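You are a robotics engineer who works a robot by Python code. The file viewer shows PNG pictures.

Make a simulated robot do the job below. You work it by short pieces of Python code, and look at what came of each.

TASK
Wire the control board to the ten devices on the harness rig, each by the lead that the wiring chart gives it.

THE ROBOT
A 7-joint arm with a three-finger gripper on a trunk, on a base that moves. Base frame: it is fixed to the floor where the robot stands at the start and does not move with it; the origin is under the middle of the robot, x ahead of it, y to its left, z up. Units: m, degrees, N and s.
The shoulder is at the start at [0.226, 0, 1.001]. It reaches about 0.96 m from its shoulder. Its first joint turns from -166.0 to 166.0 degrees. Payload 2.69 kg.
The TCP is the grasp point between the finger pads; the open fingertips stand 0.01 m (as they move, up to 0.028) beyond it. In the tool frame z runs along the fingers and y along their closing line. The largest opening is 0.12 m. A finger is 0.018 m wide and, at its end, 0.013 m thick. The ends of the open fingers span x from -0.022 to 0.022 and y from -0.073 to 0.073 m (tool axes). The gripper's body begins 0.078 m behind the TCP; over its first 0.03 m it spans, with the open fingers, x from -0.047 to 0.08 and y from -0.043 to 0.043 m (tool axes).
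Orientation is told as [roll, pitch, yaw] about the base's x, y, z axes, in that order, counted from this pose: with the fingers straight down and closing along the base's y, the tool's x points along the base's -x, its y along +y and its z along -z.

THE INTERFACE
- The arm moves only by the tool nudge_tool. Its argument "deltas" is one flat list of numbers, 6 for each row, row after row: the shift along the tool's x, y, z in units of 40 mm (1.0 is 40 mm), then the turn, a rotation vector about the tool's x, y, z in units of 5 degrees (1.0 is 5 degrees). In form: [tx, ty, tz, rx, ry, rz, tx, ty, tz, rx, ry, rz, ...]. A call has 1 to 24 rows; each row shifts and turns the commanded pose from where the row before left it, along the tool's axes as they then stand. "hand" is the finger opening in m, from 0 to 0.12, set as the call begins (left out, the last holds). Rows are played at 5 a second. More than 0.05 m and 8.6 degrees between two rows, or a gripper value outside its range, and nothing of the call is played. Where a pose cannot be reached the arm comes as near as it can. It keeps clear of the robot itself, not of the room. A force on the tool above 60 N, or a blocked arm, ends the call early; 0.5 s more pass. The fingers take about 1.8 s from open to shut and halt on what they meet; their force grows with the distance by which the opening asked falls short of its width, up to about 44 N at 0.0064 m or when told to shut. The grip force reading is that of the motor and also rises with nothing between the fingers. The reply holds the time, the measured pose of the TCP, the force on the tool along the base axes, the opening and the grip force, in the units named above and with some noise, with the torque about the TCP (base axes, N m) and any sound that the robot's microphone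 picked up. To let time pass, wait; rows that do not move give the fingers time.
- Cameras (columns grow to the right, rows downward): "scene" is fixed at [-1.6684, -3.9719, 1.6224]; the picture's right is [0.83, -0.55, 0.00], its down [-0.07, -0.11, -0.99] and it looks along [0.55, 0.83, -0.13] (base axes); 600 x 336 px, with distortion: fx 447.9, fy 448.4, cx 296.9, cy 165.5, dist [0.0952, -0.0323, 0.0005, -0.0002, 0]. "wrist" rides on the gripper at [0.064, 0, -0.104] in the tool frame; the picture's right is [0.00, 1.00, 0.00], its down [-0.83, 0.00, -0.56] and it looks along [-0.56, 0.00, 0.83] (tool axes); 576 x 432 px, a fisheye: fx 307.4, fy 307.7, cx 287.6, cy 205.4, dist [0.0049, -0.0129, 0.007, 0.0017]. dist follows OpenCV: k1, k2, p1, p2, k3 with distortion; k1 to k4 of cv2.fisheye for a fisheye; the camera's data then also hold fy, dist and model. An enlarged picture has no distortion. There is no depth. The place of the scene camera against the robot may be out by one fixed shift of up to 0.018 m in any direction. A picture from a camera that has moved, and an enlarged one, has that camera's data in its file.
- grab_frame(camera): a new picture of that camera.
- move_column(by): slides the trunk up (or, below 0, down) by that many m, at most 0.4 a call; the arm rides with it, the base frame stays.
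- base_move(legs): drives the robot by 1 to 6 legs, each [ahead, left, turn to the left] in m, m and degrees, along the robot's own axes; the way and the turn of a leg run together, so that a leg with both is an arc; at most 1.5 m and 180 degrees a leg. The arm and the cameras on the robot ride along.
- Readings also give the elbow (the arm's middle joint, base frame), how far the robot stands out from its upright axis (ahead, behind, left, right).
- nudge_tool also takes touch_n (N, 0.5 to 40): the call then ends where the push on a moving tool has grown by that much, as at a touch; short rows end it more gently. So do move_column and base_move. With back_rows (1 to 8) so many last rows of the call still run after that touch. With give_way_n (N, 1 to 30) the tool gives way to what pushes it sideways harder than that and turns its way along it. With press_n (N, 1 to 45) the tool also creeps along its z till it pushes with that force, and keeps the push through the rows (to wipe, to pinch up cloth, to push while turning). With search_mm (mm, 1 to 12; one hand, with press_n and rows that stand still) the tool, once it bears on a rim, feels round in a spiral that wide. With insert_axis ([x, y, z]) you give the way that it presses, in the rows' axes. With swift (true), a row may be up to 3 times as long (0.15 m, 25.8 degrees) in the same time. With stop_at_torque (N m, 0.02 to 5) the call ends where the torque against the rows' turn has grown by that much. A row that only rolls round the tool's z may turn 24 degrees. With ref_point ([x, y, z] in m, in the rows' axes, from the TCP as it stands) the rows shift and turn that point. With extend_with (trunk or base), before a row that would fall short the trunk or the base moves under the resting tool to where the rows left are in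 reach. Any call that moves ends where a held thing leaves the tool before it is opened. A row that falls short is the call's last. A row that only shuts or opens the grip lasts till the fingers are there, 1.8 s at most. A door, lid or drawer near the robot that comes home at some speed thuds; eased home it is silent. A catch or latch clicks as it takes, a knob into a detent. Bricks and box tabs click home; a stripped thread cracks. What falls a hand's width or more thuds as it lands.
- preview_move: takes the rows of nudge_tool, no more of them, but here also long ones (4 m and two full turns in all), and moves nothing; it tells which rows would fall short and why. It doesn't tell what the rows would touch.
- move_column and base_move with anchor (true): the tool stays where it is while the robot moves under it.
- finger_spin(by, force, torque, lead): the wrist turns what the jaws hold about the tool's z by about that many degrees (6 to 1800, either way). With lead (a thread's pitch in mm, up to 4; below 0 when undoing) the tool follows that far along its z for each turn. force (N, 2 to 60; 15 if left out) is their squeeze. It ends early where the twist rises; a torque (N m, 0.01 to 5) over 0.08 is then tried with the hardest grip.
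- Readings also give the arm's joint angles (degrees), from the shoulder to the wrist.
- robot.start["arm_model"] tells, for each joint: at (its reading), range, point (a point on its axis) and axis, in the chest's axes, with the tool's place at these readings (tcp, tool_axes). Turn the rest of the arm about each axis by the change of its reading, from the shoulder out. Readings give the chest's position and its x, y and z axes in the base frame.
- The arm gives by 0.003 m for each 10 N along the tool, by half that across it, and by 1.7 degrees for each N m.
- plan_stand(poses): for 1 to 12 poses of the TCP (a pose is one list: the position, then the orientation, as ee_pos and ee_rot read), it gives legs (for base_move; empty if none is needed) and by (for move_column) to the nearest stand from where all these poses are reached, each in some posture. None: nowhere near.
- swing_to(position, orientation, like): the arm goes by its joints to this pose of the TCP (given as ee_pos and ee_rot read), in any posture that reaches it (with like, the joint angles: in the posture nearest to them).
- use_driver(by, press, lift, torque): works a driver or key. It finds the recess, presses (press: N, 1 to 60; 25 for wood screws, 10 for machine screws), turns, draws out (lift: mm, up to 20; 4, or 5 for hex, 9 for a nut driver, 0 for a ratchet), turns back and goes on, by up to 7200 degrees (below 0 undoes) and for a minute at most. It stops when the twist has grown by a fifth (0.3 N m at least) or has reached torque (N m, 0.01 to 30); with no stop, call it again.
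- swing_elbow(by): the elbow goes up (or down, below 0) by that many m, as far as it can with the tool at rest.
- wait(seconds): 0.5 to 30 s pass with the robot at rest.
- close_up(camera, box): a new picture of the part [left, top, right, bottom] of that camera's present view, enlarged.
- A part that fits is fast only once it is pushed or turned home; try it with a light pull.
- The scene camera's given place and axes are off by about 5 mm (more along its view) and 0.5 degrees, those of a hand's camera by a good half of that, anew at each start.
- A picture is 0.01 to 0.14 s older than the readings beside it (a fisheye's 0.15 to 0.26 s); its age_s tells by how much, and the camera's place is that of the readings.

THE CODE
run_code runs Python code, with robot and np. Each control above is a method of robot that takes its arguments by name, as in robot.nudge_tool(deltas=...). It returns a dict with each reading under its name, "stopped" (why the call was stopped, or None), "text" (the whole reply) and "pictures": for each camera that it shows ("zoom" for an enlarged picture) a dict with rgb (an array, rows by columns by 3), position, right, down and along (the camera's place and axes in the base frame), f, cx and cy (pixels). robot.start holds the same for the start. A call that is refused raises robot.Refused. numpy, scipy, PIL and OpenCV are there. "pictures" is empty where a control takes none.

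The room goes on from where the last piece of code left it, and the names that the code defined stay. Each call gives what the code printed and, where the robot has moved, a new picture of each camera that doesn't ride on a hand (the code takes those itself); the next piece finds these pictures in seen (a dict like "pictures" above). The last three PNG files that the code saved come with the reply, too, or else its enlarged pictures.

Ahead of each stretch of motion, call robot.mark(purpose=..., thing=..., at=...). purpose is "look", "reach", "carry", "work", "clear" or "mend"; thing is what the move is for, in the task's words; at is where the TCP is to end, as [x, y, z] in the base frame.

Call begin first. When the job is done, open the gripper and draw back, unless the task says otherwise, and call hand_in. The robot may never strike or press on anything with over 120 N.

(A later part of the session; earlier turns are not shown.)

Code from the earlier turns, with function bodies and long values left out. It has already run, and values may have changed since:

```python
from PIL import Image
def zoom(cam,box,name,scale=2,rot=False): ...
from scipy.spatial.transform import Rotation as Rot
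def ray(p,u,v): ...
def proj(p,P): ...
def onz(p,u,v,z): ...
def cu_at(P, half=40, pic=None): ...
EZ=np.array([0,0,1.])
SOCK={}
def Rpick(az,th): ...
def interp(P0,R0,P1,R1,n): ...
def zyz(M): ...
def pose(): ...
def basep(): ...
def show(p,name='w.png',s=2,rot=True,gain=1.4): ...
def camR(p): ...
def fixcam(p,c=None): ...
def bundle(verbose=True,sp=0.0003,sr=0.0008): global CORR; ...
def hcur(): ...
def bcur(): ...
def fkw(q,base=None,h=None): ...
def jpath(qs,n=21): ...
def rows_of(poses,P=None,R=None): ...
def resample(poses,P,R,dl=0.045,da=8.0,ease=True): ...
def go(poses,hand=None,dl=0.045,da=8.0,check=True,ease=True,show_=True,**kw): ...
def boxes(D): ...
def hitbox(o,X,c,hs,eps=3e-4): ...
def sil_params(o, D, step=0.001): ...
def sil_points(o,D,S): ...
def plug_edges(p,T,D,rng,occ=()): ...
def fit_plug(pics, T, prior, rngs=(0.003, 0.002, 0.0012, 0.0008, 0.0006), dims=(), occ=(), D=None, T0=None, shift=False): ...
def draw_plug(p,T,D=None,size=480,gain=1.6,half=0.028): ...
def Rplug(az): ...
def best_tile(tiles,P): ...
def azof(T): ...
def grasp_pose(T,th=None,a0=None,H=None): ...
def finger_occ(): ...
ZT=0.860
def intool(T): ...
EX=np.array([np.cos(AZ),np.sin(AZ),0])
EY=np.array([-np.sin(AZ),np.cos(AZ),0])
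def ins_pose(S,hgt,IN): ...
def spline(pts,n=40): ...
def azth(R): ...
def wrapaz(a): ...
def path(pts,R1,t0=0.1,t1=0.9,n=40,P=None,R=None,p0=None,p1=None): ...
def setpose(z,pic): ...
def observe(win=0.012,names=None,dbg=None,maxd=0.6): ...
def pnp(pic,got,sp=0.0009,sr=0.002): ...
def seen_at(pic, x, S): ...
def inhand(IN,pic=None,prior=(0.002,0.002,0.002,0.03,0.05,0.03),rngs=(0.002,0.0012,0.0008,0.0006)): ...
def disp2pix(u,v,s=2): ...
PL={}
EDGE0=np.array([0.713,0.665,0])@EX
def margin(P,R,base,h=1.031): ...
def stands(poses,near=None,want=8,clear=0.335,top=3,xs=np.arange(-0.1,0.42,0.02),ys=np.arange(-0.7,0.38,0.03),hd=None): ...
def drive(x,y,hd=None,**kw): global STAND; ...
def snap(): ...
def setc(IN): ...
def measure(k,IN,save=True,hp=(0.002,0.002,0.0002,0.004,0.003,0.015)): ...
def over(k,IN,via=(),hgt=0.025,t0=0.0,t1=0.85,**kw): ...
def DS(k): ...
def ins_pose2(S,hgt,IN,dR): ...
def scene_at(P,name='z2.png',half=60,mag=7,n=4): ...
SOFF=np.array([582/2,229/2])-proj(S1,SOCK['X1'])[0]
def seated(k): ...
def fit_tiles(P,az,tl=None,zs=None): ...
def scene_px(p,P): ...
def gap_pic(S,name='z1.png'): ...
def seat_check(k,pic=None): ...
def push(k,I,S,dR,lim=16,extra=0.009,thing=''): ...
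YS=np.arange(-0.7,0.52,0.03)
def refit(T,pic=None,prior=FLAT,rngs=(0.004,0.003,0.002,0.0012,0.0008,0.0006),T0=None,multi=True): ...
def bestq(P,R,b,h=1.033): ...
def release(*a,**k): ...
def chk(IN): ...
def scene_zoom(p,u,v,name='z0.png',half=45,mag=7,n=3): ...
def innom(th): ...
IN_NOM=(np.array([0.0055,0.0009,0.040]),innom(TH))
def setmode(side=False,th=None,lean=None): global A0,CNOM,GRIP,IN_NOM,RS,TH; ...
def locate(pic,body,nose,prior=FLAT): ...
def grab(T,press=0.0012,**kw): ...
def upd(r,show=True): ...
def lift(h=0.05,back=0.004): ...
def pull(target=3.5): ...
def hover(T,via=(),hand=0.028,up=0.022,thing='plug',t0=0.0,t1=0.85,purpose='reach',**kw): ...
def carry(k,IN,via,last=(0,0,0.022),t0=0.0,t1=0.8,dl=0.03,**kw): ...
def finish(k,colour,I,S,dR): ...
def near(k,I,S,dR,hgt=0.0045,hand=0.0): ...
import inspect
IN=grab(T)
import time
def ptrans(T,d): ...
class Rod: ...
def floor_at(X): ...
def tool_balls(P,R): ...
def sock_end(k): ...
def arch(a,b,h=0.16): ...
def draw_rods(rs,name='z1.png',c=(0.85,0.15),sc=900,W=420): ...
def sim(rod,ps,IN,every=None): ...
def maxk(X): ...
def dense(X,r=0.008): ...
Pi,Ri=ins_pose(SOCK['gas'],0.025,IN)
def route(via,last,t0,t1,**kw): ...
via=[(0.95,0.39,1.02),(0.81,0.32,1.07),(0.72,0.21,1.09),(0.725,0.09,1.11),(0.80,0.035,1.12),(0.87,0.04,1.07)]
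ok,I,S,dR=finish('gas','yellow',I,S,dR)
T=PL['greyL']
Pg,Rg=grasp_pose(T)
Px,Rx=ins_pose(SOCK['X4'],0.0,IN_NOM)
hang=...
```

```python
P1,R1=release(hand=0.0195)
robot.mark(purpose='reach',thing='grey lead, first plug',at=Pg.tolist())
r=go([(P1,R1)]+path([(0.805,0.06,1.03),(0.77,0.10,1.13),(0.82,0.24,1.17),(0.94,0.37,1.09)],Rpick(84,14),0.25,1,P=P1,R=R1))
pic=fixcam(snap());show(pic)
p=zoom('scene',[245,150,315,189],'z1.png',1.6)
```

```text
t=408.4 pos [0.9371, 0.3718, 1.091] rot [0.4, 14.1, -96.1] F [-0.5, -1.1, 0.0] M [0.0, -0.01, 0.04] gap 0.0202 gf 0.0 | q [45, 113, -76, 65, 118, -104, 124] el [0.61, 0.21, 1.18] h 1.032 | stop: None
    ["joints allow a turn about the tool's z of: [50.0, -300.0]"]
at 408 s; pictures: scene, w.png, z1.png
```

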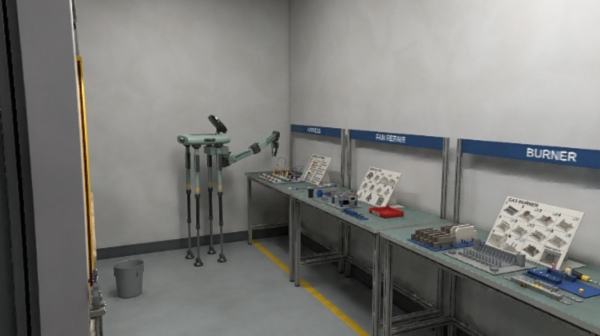

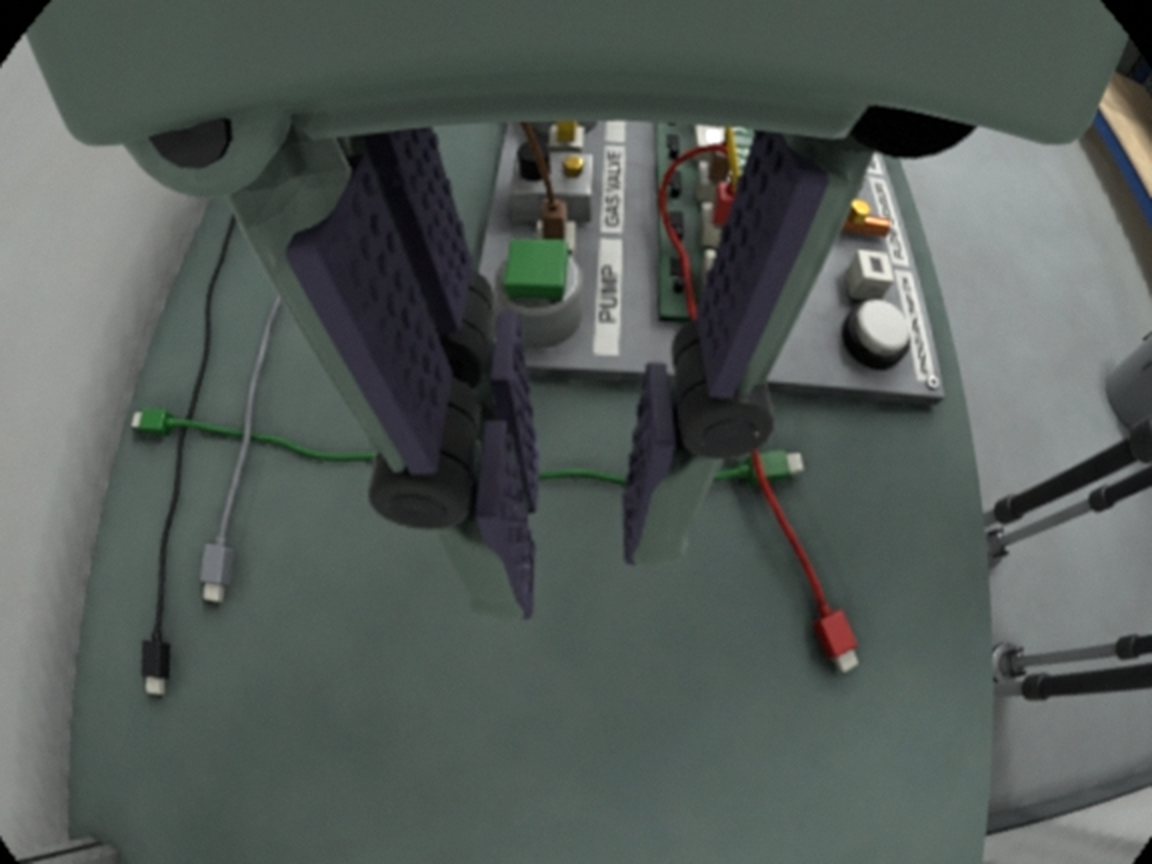

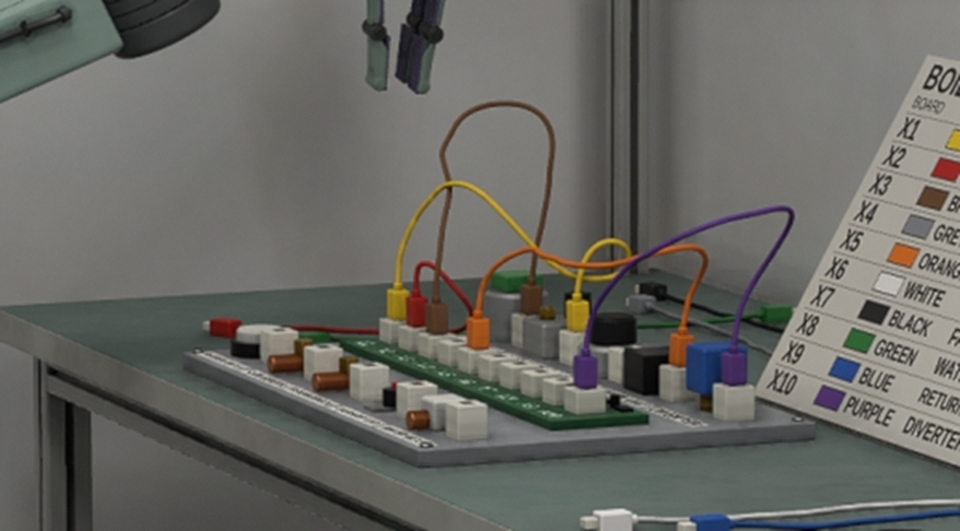

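```python
T,z,info=locate(pic,(216,567),(212,593))
Tr,_,_=locate(pic,(836,633),(847,661));PL['redR']=Tr
Tg,_,_=locate(pic,(770,464),(795,462));PL['greenN']=Tg
Tb,_,_=locate(pic,(156,658),(155,686));PL['blackL']=Tb
Tgf,_,_=locate(pic,(152,422),(138,421));PL['greenF']=Tgf
Pg,Rg=grasp_pose(T)
ip=lambda k,h=0.:ins_pose(SOCK[k],h,IN_NOM)
lay=[(np.array([0.69,0.56,1.32]),Rpick(90,67)),(np.array([0.70,0.42,1.25]),Rpick(90,60)),(np.array([0.72,0.28,1.13]),Rpick(115,35)),(np.array([0.73,0.15,1.05]),Rpick(160,-20)),(np.array([0.73,0.07,0.99]),Rpick(171,-55))]
rest=[ip('X4'),grasp_pose(Tr),ip('flow'),grasp_pose((np.array([0.70,0.42,0.8665]),Rplug(105))),ip('press')]
for b in [(0.1,0.45,0),(0.05,0.45,0),(0.05,0.4,0),(0.0,0.4,0),(0.05,0.35,0),(0.0,0.35,0),(0.1,0.55,0),(0.05,0.5,0)]:
    print(b,[int(margin(P,R,b)[0]) for P,R in lay+rest])
for b in [(0.28,0.38,0),(0.3,0.41,0),(0.28,0.35,0),(0.3,0.38,0),(0.32,0.38,0)]:
    print(b,round(EDGE0-np.array([b[0],b[1],0])@EX,3),[int(margin(P,R,b)[0]) for P,R in [(Pg,Rg),(Pg+[0,0,0.06],Rg),(np.array([1.09,0.35,1.12]),Rpick(84,50)),(np.array([1.0,0.40,1.27]),Rpick(86,62)),(np.array([0.92,0.48,1.36]),Rpick(88,67))]])
```

```text
plug [1.1653 0.3501 0.8666] az 81.8 tilt [-0.5  0.2] {'n': 104, 'med': 0.039, 'inl': 1.0}
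plug [0.7942 0.4248 0.8658] az 105.2 tilt [0.5 0.1] {'n': 115, 'med': 0.023, 'inl': 1.0}
plug [0.8088 0.3089 0.8659] az -178.7 tilt [-0.2  0.1] {'n': 98, 'med': 0.031, 'inl': 0.96}
plug [1.2146 0.4105 0.867 ] az 86.3 tilt [-0.6  0.1] {'n': 112, 'med': 0.067, 'inl': 0.83}
plug [1.242  0.2298 0.866 ] az -10.5 tilt [-0.6 -0.4] {'n': 104, 'med': 0.039, 'inl': 1.0}
(0.1, 0.45, 0) [7, 5, 0, 16, 26, 30, 28, 15, 29, 2]
(0.05, 0.45, 0) [10, 8, 0, 16, 32, 31, 25, 20, 29, 8]
(0.05, 0.4, 0) [15, 11, 3, 16, 24, 29, 29, 12, 29, 2]
(0.0, 0.4, 0) [15, 14, 1, 16, 31, 31, 26, 18, 29, 9]
(0.05, 0.35, 0) [15, 14, 5, 16, 18, 23, 29, 6, 29, -2]
(0.0, 0.35, 0) [15, 17, 3, 16, 25, 31, 29, 12, 29, 5]
(0.1, 0.55, 0) [0, 2, -5, 19, 34, 30, 23, 31, 22, 17]
(0.05, 0.5, 0) [6, 7, -3, 17, 35, 31, 23, 28, 25, 15]
(0.28, 0.38, 0) 0.381 [15, 12, 20, 14, 9]
(0.3, 0.41, 0) 0.366 [19, 15, 20, 12, 5]
(0.28, 0.35, 0) 0.376 [18, 15, 23, 16, 11]
(0.3, 0.38, 0) 0.361 [22, 19, 21, 13, 8]
(0.32, 0.38, 0) 0.341 [30, 26, 22, 12, 6]
at 408 s; pictures: 940_zoom.png, 941_zoom.png, 942_zoom.png
```

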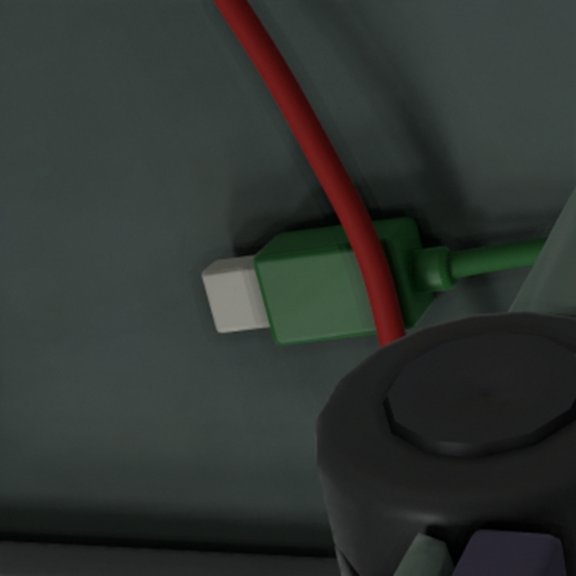

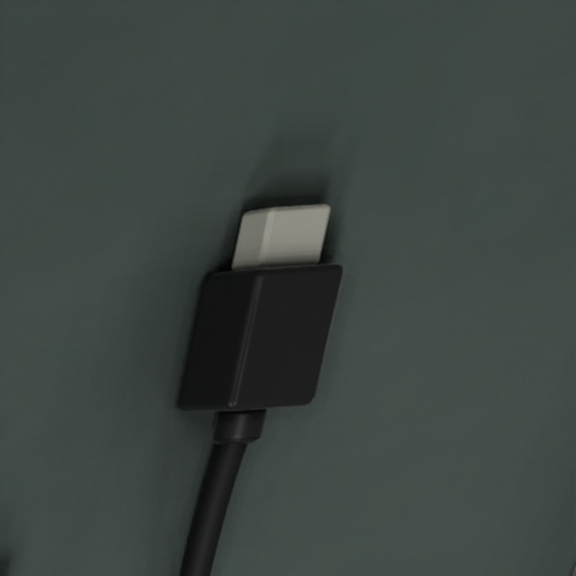

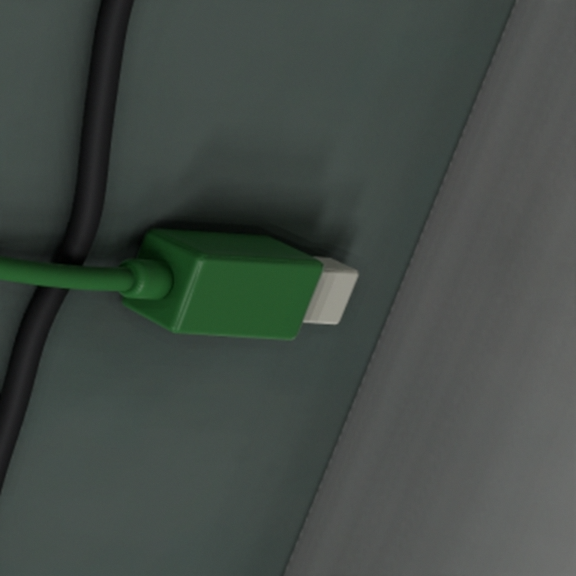

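```python
robot.mark(purpose='reach',thing='grey lead, first plug',at=Pg.tolist())
r=drive(0.30,0.385)
print(bcur())
T=hover(T,thing='grey lead, first plug',t0=0.0,t1=0.8)
IN=grab(T)
```

```text
t=410.3 pos [1.1064, 0.3141, 1.0917] rot [0.6, 14.0, -96.5] F [0.4, -0.3, -0.1] M [-0.03, -0.01, 0.01] gap 0.0202 gf 0.1 | q [45, 113, -76, 65, 118, -104, 124] el [0.78, 0.16, 1.18] h 1.0324 | stop: None
[ 0.3063  0.3862 -2.3382]
t=412.0 pos [1.1636, 0.3248, 0.9196] rot [0.1, 34.8, -98.3] F [-0.2, 0.5, 0.2] M [-0.02, -0.02, 0.0] gap 0.0277 gf 0.1 | q [46, 90, -77, 66, 116, -86, 117] el [0.8, 0.13, 1.04] h 1.0339 | stop: None
    ["joints allow a turn about the tool's z of: [60.0, -290.0]"]
plug [1.1642 0.3506 0.8672] az 80.7 tilt [-0.5  0.2] {'n': 112, 'med': 0.068, 'inl': 0.95}
touch dz -1.6 stopped in row 10: t
t=416.4 pos [1.1565, 0.3221, 0.8955] rot [-0.1, 35.3, -99.1] F [1.5, 0.3, 2.1] M [0.01, -0.06, -0.01] gap 0.016 gf 21.3 | q [48, 88, -78, 68, 115, -84, 117] el [0.79, 0.12, 1.02] h 1.0339 | stop: None
    ['mean force: [0.11, 0.43, 1.78]', "joints allow a turn about the tool's z of: [60.0, -290.0]"]
plug [1.1618 0.3508 0.8676] az 81.5 tilt [ 0.  -0.5] {'n': 79, 'med': 0.05, 'inl': 0.92}
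in hand a,b,c [ 29.    -0.76 -28.08] nom [ 27.9  -0.9 -29.1] rot [-0.6  0.3  0.6]
at 416 s; pictures: scene, z0.png, z2.png
```

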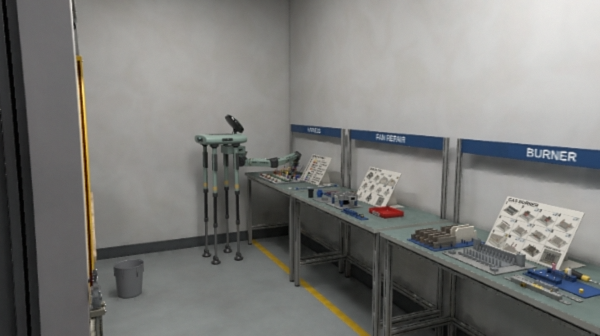

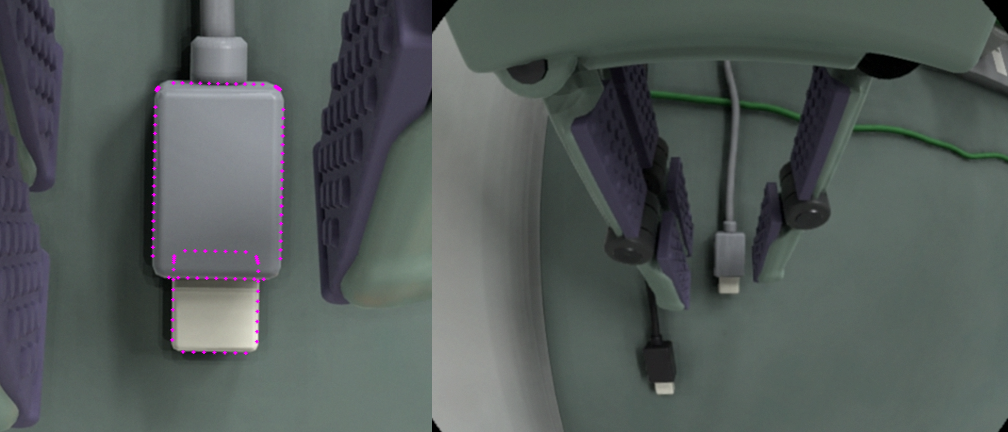

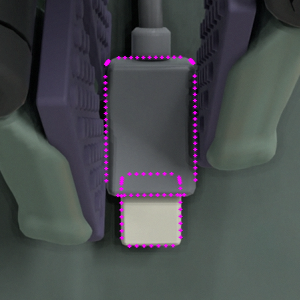

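```python
Px,Rx=ins_pose(SOCK['X4'],0.025,IN)
robot.mark(purpose='carry',thing='grey lead to X4',at=Px.tolist())
r=go(lift(0.045),dl=0.015)
r=go(path([(1.125,0.32,1.05),(1.085,0.33,1.19),(1.03,0.375,1.295),(0.965,0.465,1.345)],Rpick(88,67),0,0.8),dl=0.035)
r=drive(0.03,0.48,0.)
print(bcur())
r=upd(robot.wait(seconds=2.0),False)
p=zoom('scene',[215,120,315,176+0],'z1.png',1.8)
pic=fixcam(snap());show(pic,s=1.5)
```

```text
t=417.7 pos [1.1572, 0.3199, 0.9391] rot [-0.2, 35.2, -99.2] F [-0.4, 0.1, 0.0] M [0.03, 0.02, 0.01] gap 0.016 gf 21.3 | q [48, 90, -75, 67, 116, -88, 119] el [0.79, 0.12, 1.04] h 1.0338 | stop: None
    ["joints allow a turn about the tool's z of: [70.0, -290.0]"]
t=421.4 pos [0.9658, 0.4649, 1.3434] rot [-0.1, 67.1, -92.2] F [-0.2, 0.0, -0.1] M [0.04, -0.03, -0.02] gap 0.016 gf 20.3 | q [50, 107, -42, 80, 147, -83, 150] el [0.76, 0.12, 1.16] h 1.0337 | stop: None
    ["joints allow a turn about the tool's z of: [30.0, -340.0]"]
t=423.7 pos [0.6838, 0.5828, 1.3439] rot [0.0, 67.2, -89.4] F [-0.3, -0.4, -0.6] M [-0.03, 0.01, 0.01] gap 0.016 gf 20.9 | q [50, 106, -42, 80, 146, -83, 150] el [0.49, 0.23, 1.16] h 1.033 | stop: None
[0.0302 0.4711 0.3094]
at 427 s; pictures: scene, z1.png, w.png
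```

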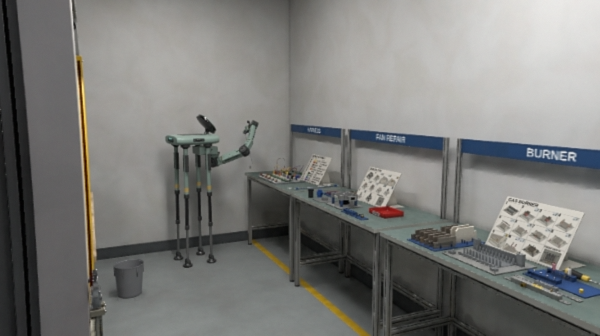

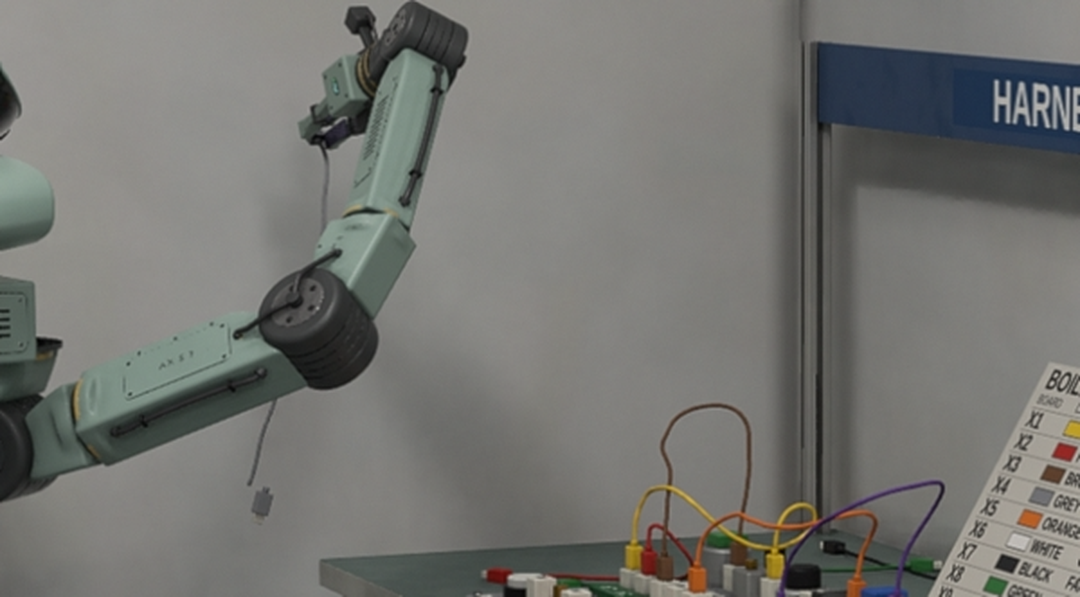

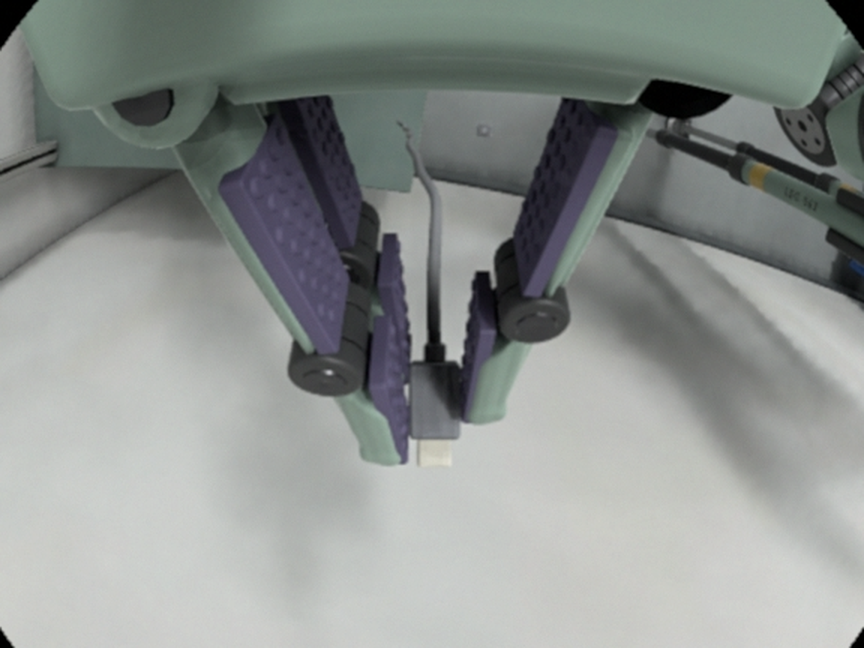

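```python
r=upd(robot.wait(seconds=3.0),False)
pic=fixcam(snap());P,R=pose()
zs=zoom('scene',[225,140,285,174],'z1.png',1.5)
zz=setpose(cu_at(P+[0,-0.07,-0.42],90,pic),pic)
Image.fromarray(np.clip(zz['rgb'][::-1,::-1]*1.3,0,255).astype(np.uint8)).save('z0.png');print(zz['rgb'].shape,zs['rgb'].shape)
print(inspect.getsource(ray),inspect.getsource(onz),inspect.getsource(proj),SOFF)
```

```text
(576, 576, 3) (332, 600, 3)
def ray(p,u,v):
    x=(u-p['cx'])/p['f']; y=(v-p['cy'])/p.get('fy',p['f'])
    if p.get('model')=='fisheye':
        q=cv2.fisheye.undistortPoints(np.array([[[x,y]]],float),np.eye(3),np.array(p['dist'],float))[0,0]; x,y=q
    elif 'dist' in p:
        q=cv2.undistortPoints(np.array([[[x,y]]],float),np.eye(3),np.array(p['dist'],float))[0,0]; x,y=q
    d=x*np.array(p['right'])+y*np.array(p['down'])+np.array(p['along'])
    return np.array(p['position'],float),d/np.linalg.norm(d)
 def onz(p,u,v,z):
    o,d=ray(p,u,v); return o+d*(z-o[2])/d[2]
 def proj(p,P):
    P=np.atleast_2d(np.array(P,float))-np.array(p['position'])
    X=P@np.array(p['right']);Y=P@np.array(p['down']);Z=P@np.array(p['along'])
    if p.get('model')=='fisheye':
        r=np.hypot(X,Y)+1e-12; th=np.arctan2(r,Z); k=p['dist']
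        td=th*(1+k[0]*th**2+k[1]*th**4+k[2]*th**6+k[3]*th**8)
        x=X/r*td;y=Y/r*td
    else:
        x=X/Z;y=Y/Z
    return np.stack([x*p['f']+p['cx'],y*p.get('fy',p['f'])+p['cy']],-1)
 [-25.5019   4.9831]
at 433 s; pictures: scene, z1.png, z0.png
```

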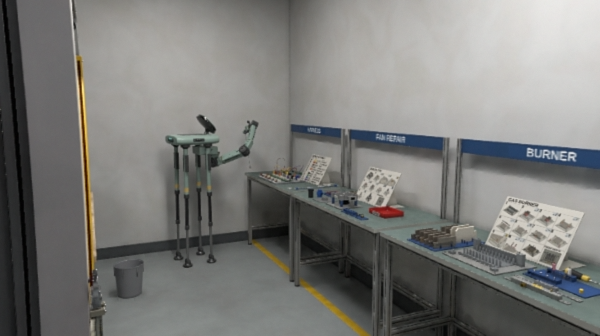

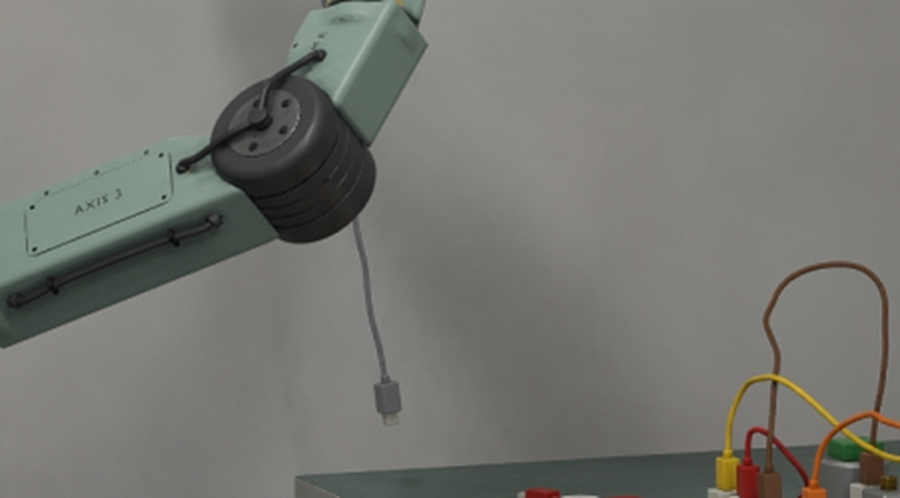

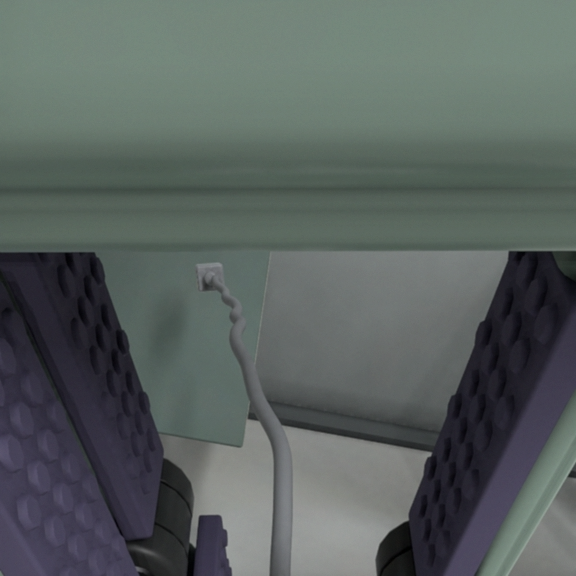

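```python
ims=[];cams=[]
for i in range(10):
    zz=setpose(cu_at(P+[0.02,-0.07,-0.42],48,pic),pic);cams.append(zz)
    ims.append(np.array(Image.fromarray(np.clip(zz['rgb'][::-1,::-1]*1.3,0,255).astype(np.uint8)).resize((288,288))))
    time.sleep(0.15)
Image.fromarray(np.vstack([np.hstack(ims[:5]),np.hstack(ims[5:])])).save('z0.png')
```

```text
at 436 s; pictures: z0.png
```

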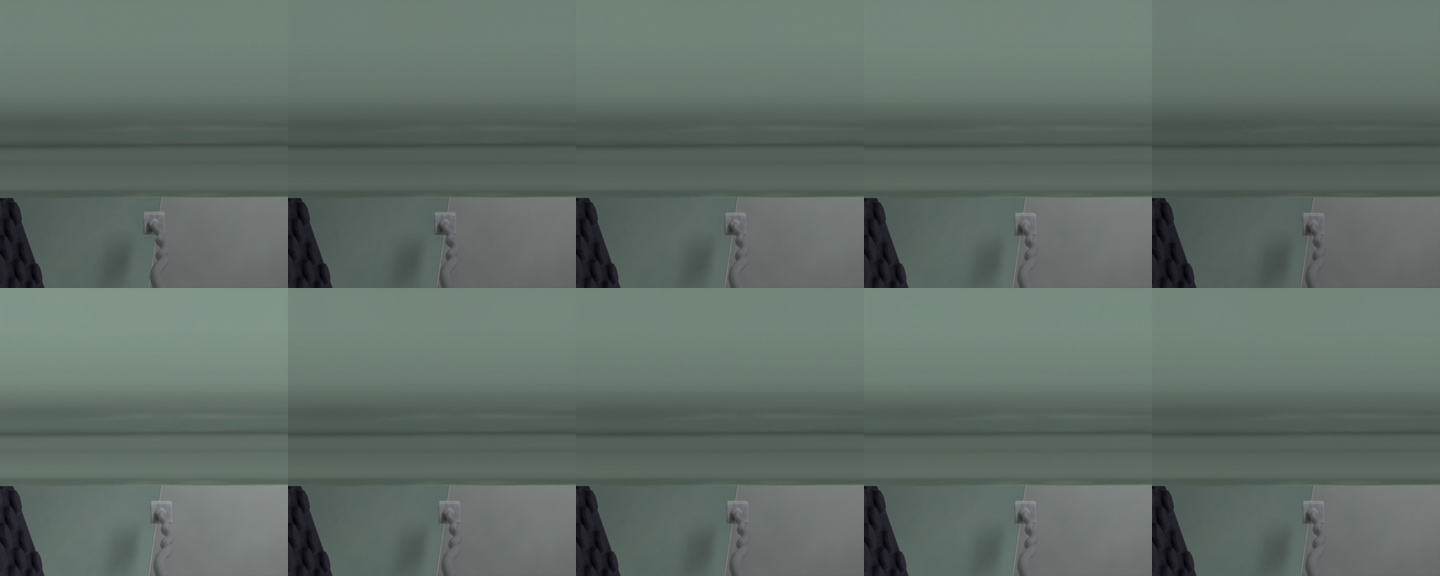

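```python
zz=cams[-1];q=onz(zz,575-2*161,575-2*222,0.95);print(q,q@EX,q@EY,P)
zz1=setpose(cu_at(P+[0,-0.07,-0.42],90,pic),pic)
q=onz(zz1,575-210,575-276,0.95);print(q,q@EX,q@EY)
for uv in[(243,445),(268,255)]:
    q=onz(zz1,575-uv[0],575-uv[1],ZT);print('edge',q,q@EX,q@EY)
rig=lambda ex,ey,z:ex*EX+ey*EY+z*EZ
for k in('X4','X1','press','flow'):print(k,SOCK[k]@EX,SOCK[k]@EY)
for k in('redR','greenN'):print(k,PL[k][0]@EX,PL[k][0]@EY)
Image.new('RGB',(8,8)).save('z0.png')
```

```text
[0.6925 0.5506 0.95  ] 0.5935398857278575 0.6560749092967465 [0.6835 0.5828 1.3437]
[0.7277 0.5488 0.95  ] 0.6285873875555282 0.6600120939053143
edge [0.7146 0.6705 0.86  ] 0.595762170148201 0.7779885713974183
edge [0.6951 0.5418 0.86  ] 0.5975193381877826 0.6478121772937001
X4 0.7854493480260183 0.19252054545048883
X1 0.7854681217375409 0.3185885116035435
press 0.6774012391316137 0.3016047903042372
flow 0.6774412766680246 0.20350057669712193
redR 0.7143792351816941 0.5485355906227858
greenN 0.7476620945638007 0.43660435858983243
at 436 s; pictures: z0.png
```

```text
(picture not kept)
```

```python
def wpath(W,n=8,P=None,R=None):
    # W: list of (pos, az, th); smooth through all
    from scipy.interpolate import PchipInterpolator as PC, CubicSpline as CS
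    if P is None:P,R=pose()
    a0,h0=azth(R);d0=Rot.from_matrix(Rpick(a0,h0).T@R).as_rotvec()
    A=np.array([np.r_[P,wrapaz(a0),h0]]+[np.r_[p,wrapaz(a),h] for p,a,h in W])
    s=np.r_[0,np.cumsum(np.sqrt(np.sum(np.diff(A[:,:3],axis=0)**2,1)+(0.002*np.linalg.norm(np.diff(A[:,3:],axis=0),axis=1))**2))]
    u=np.linspace(0,s[-1],n*len(W)+1)[1:];Q=PC(s,A)(u)
    return [(q[:3],Rpick(q[3],q[4])@Rot.from_rotvec(d0*max(0,1-t/s[1])).as_matrix()) for q,t in zip(Q,u)]
def wp(P,R): a,h=azth(R);return (P,a,h)
T0=rig(0.672,0.665,1.30)
W=[(rig(0.672,0.64,1.27),88,66),(rig(0.672,0.56,1.235),90,58),(rig(0.675,0.47,1.18),97,42),(rig(0.68,0.385,1.115),117,18),(rig(0.685,0.30,1.055),145,-15),(rig(0.69,0.22,1.005),166,-46),(rig(0.715,0.192,0.975),170.6,-55),wp(Px,Rx)]
b=bcur();ps=wpath(W,P=T0,R=Rpick(88,67))
for P_,R_ in ps[3::4]: bestq(P_,R_,b)
print(robot.preview_move(deltas=rows_of([(T0,Rpick(88,67))]+ps[2::3]))['text'])
```

```text
[0.77 0.52 1.27] [88. 66.] -130 [ 46.  96. -41.  72. 134. -92. 143.] 23 [0.52 0.24 1.1 ]
   [0.76 0.48 1.25] [89. 62.] -120 [ 53. 100. -49.  70. 142. -94. 136.] 21 [0.49 0.21 1.12]
   [0.75 0.44 1.23] [90. 57.] -110 [ 58. 105. -57.  67. 148. -98. 128.] 16 [0.46 0.2  1.15]
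   [0.75 0.4  1.21] [92. 51.] -100 [  61.  110.  -65.   64.  152. -103.  119.] 12 [0.45 0.2  1.17]
   [0.74 0.37 1.19] [96. 45.] -90 [  62.  115.  -74.   61.  153. -108.  108.] 7 [0.44 0.2  1.19]
   [0.74 0.33 1.17] [100.  37.] -80 [  62.  120.  -83.   58.  153. -111.   96.] 4 [0.43 0.21 1.21]
   [0.74 0.3  1.14] [108.  29.] -80 [  62.  119.  -84.   58.  143. -115.   86.] 0 [0.44 0.22 1.21]
   [0.73 0.27 1.12] [116.  19.] -70 [  63.  124.  -91.   61.  140. -111.   72.] 0 [0.42 0.22 1.23]
   [0.73 0.24 1.1 ] [125.   9.] -80 [  67.  118.  -81.   69.  123. -111.   67.] 4 [0.41 0.2  1.21]
   [0.73 0.22 1.08] [134.  -2.] -80 [  73.  117.  -78.   79.  114. -104.   58.] 7 [0.38 0.18 1.2 ]
   [0.73 0.19 1.06] [144. -13.] -90 [  79.  109.  -70.   91.   99. -101.   52.] 14 [0.35 0.15 1.16]
   [0.72 0.16 1.04] [152. -25.] -100 [ 86.  99. -64. 101.  86. -96.  44.] 19 [0.32 0.12 1.1 ]
   [0.72 0.13 1.02] [160. -37.] -100 [ 96.  95. -67. 109.  82. -80.  34.] 29 [0.25 0.11 1.08]
   [0.72 0.1  1.  ] [167. -47.] -110 [101.  83. -65. 112.  74. -72.  23.] 35 [0.22 0.11 1.01]
   [0.74 0.07 0.98] [171. -55.] -100 [106.  87. -77. 109.  78. -50.  17.] 37 [0.19 0.12 1.03]
   [0.78 0.07 0.96] [171. -55.] -100 [ 99.  87. -78. 103.  76. -49.  17.] 37 [0.23 0.11 1.02]
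every row is in reach
at 436 s; pictures: scene
```

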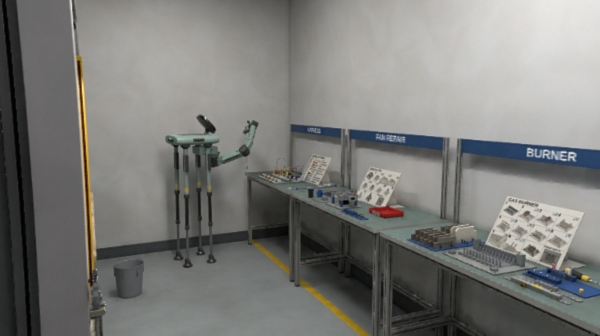

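```python
robot.mark(purpose='carry',thing='grey lead to X4',at=Px.tolist())
P,R=pose()
r=go(interp(P,R,T0,Rpick(88,67),6),dl=0.016,ease=False)
r=upd(robot.wait(seconds=3.0),False)
W=[(rig(0.672,0.64,1.265),88,65),(rig(0.672,0.56,1.225),89,54),(rig(0.675,0.47,1.165),94,34),(rig(0.68,0.385,1.10),112,8),(rig(0.685,0.30,1.048),143,-20),(rig(0.69,0.22,1.003),166,-47),(rig(0.715,0.192,0.975),170.6,-55),wp(Px,Rx)]
r=go(wpath(W[:4]),dl=0.025,da=6)
zs=zoom('scene',[235,145,305,184],'z1.png',1.8)
pic=fixcam(snap());show(pic,s=1.5)
```

```text
t=438.2 pos [0.7725, 0.5477, 1.2996] rot [0.2, 67.0, -91.9] F [-1.1, 0.3, 0.6] M [0.01, 0.02, -0.04] gap 0.016 gf 20.9 | q [46, 104, -48, 67, 142, -88, 140] el [0.52, 0.25, 1.14] h 1.0316 | stop: None
    ["joints allow a turn about the tool's z of: [40.0, -320.0]"]
t=445.3 pos [0.7336, 0.2666, 1.0996] rot [-0.2, 8.0, -67.9] F [0.3, -0.6, -0.2] M [0.03, 0.01, 0.0] gap 0.016 gf 20.7 | q [66, 112, -72, 73, 116, -114, 86] el [0.42, 0.19, 1.18] h 1.0346 | stop: None
    ["joints allow a turn about the tool's z of: [90.0, -250.0]"]
at 446 s; pictures: scene, z1.png, w.png
```

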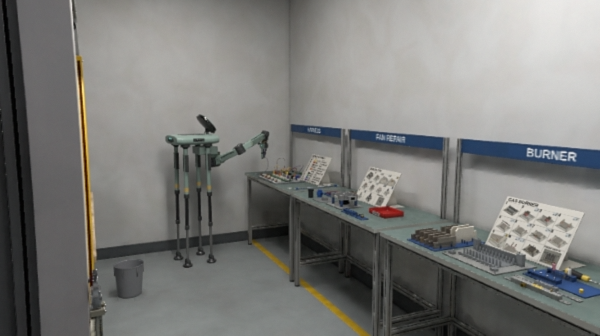

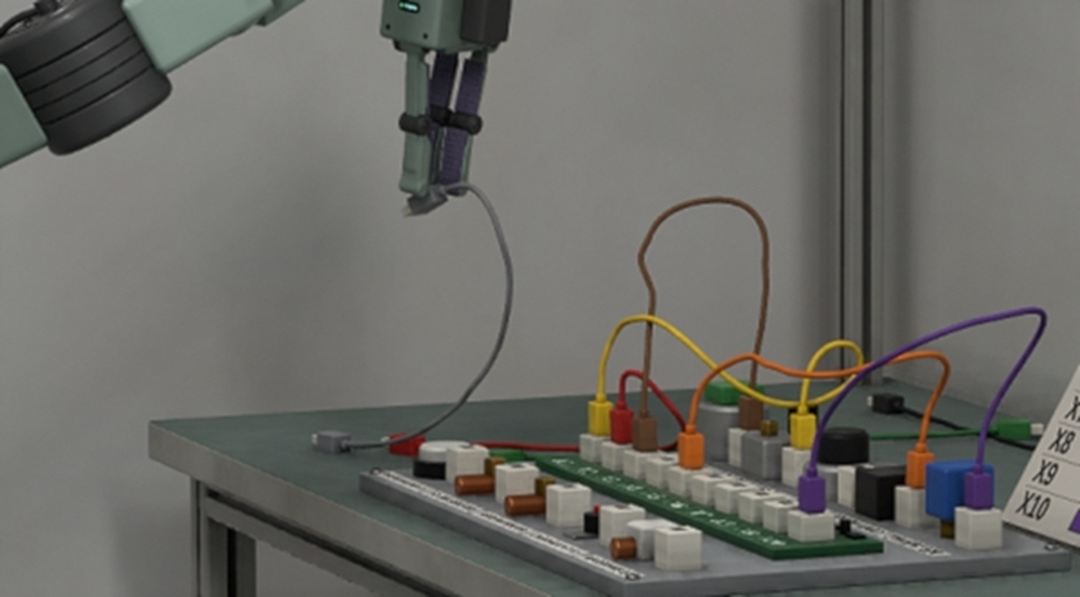

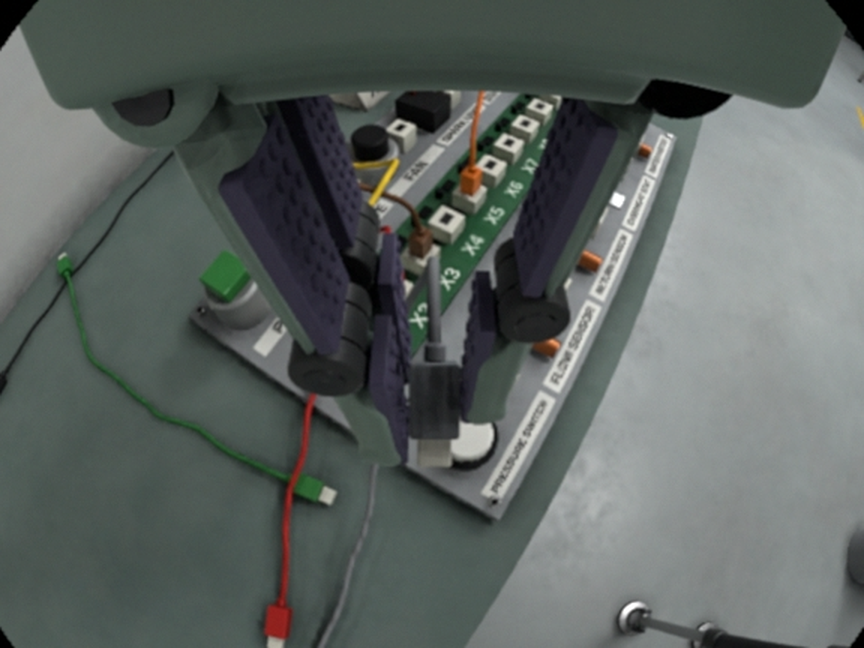

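```python
W2=[(rig(0.66,0.30,1.048),143,-20),(rig(0.66,0.215,1.003),166,-47),(rig(0.70,0.190,0.975),170.6,-55),wp(Px,Rx)]
r=go(wpath(W2),dl=0.025,da=6)
r=upd(robot.wait(seconds=0.5),False)
I,S,dR=measure('X4',IN)
zs=zoom('scene',[245,150,315,189],'z1.png',1.6)
```

```text
t=449.9 pos [0.7764, 0.0671, 0.9638] rot [-0.1, -55.3, -9.2] F [0.3, 0.4, -1.0] M [0.01, 0.02, 0.02] gap 0.016 gf 21.0 | q [97, 78, -70, 103, 70, -58, 13] el [0.25, 0.12, 0.97] h 1.0345 | stop: None
    ["joints allow a turn about the tool's z of: [270.0, -190.0]"]
in hand [ 7.35  0.81 40.54] rot [ 0.   0.  -0.7] {'n': 79, 'med': 0.146, 'inl': 0.73}
pnp ['X4', 'X6', 'X7', 'fan', 'X8'] [0.03 0.05 0.06 0.02 0.03] | block-pnp [ 0.2  -0.12 -0.59] 87 1.0 | tip-pnp [-1.22 -0.11 25.41]
at 450 s; pictures: scene, z0.png, z1.png
```

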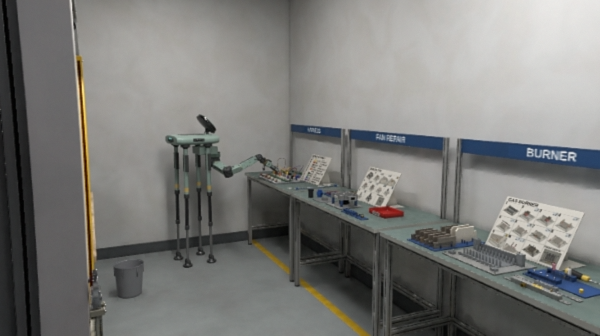

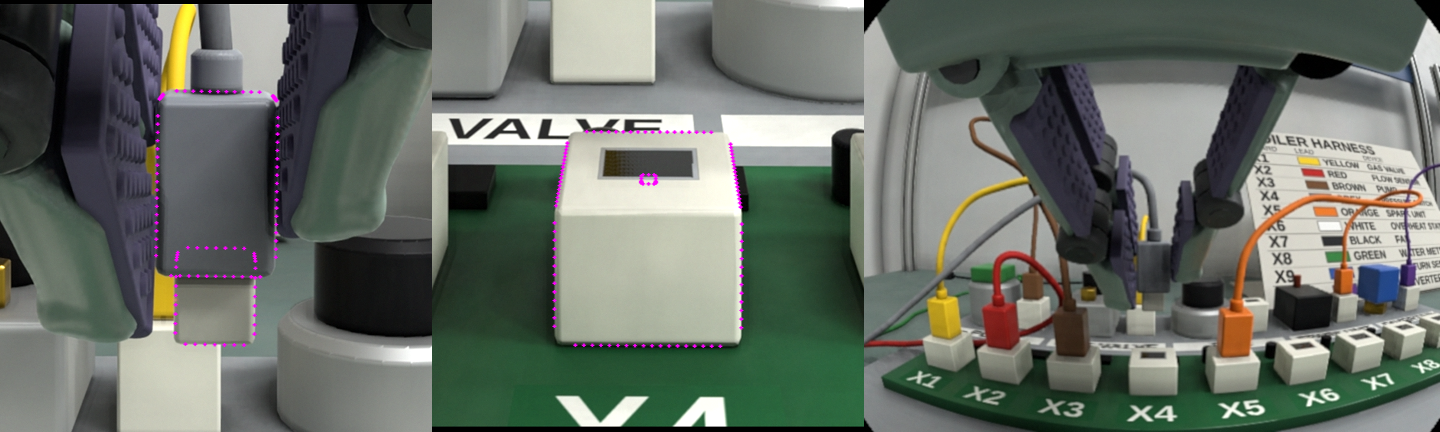

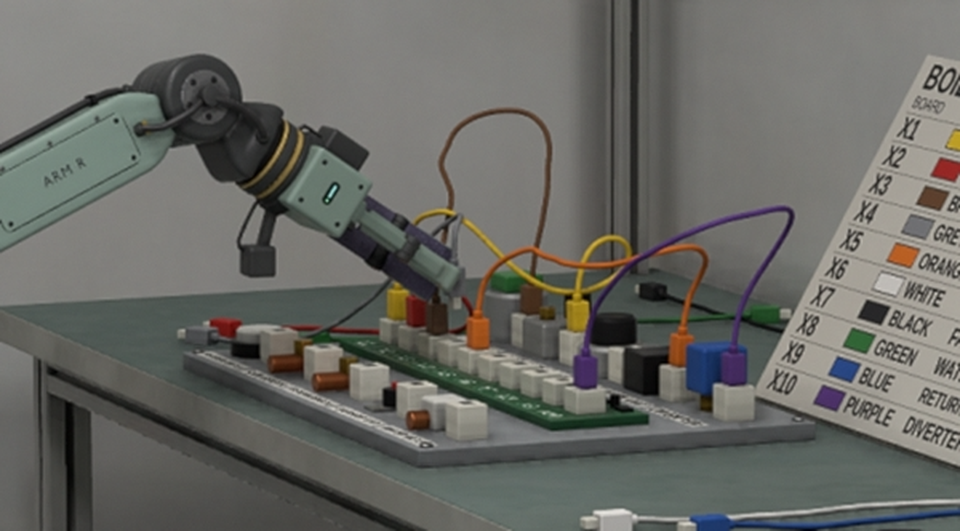

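```python
ok,I,S,dR=finish('X4','grey',I,S,dR)
```

```text
in hand [ 7.41  0.78 40.54] rot [ 0.   0.1 -1.4] {'n': 68, 'med': 0.121, 'inl': 0.72}
pnp ['X6', 'X7', 'X8'] [0.01 0.11 0.08] | block-pnp [ 0.1   0.16 -0.5 ] 70 0.99 | tip-pnp [-0.07  0.93  3.85]
t=456.0 pos [0.7789, 0.0663, 0.929] rot [-2.6, -55.6, -7.2] F [0.4, 0.3, 11.4] M [0.02, -0.32, 0.03] gap 0.016 gf 43.5 | q [98, 75, -74, 104, 66, -55, 13] el [0.24, 0.12, 0.95] h 1.035 | stop: None
    ['mean force: [0.37, 1.19, 11.64]', "joints allow a turn about the tool's z of: [180.0, -200.0]", 'heard: snap']
tip depth mm 11.1
snap True
pull -0.6 N after 7.6 mm []
pull 1.4 N after 1.7 mm []
pull 2.7 N after 0.9 mm []
at 460 s; pictures: scene, z0.png, z1.png
```

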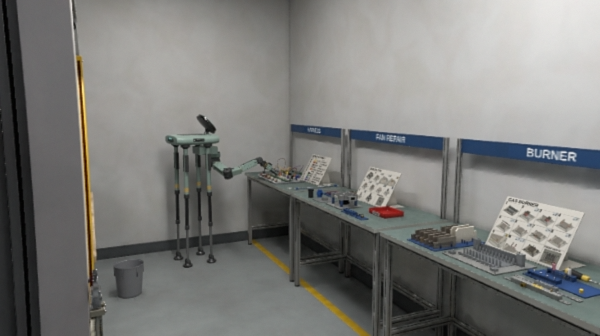

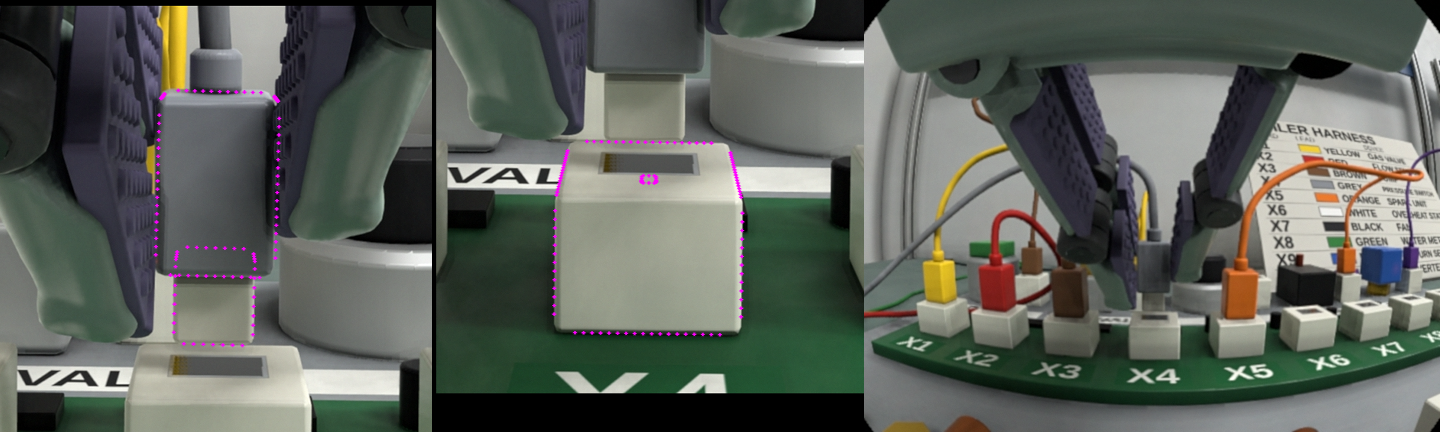

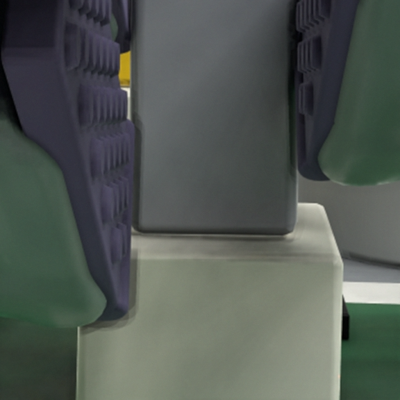

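```python
P1,R1=release(hand=0.0215)
robot.mark(purpose='reach',thing='red lead, second plug',at=grasp_pose(PL['redR'])[0].tolist())
W=[(rig(0.665,0.20,1.00),169,-50),(rig(0.66,0.32,1.04),145,-20),(rig(0.685,0.49,1.02),106,18)]
r=go([(P1,R1)]+wpath(W,P=P1,R=R1))
pic=fixcam(snap());show(pic)
```

```text
t=464.3 pos [0.7571, 0.3719, 1.0206] rot [-0.4, 18.4, -74.1] F [-0.6, 0.5, 0.2] M [-0.03, 0.01, -0.01] gap 0.0219 gf 0.1 | q [61, 105, -75, 82, 122, -103, 104] el [0.45, 0.19, 1.13] h 1.0334 | stop: None
    ["joints allow a turn about the tool's z of: [80.0, -280.0]"]
at 464 s; pictures: scene, w.png
```

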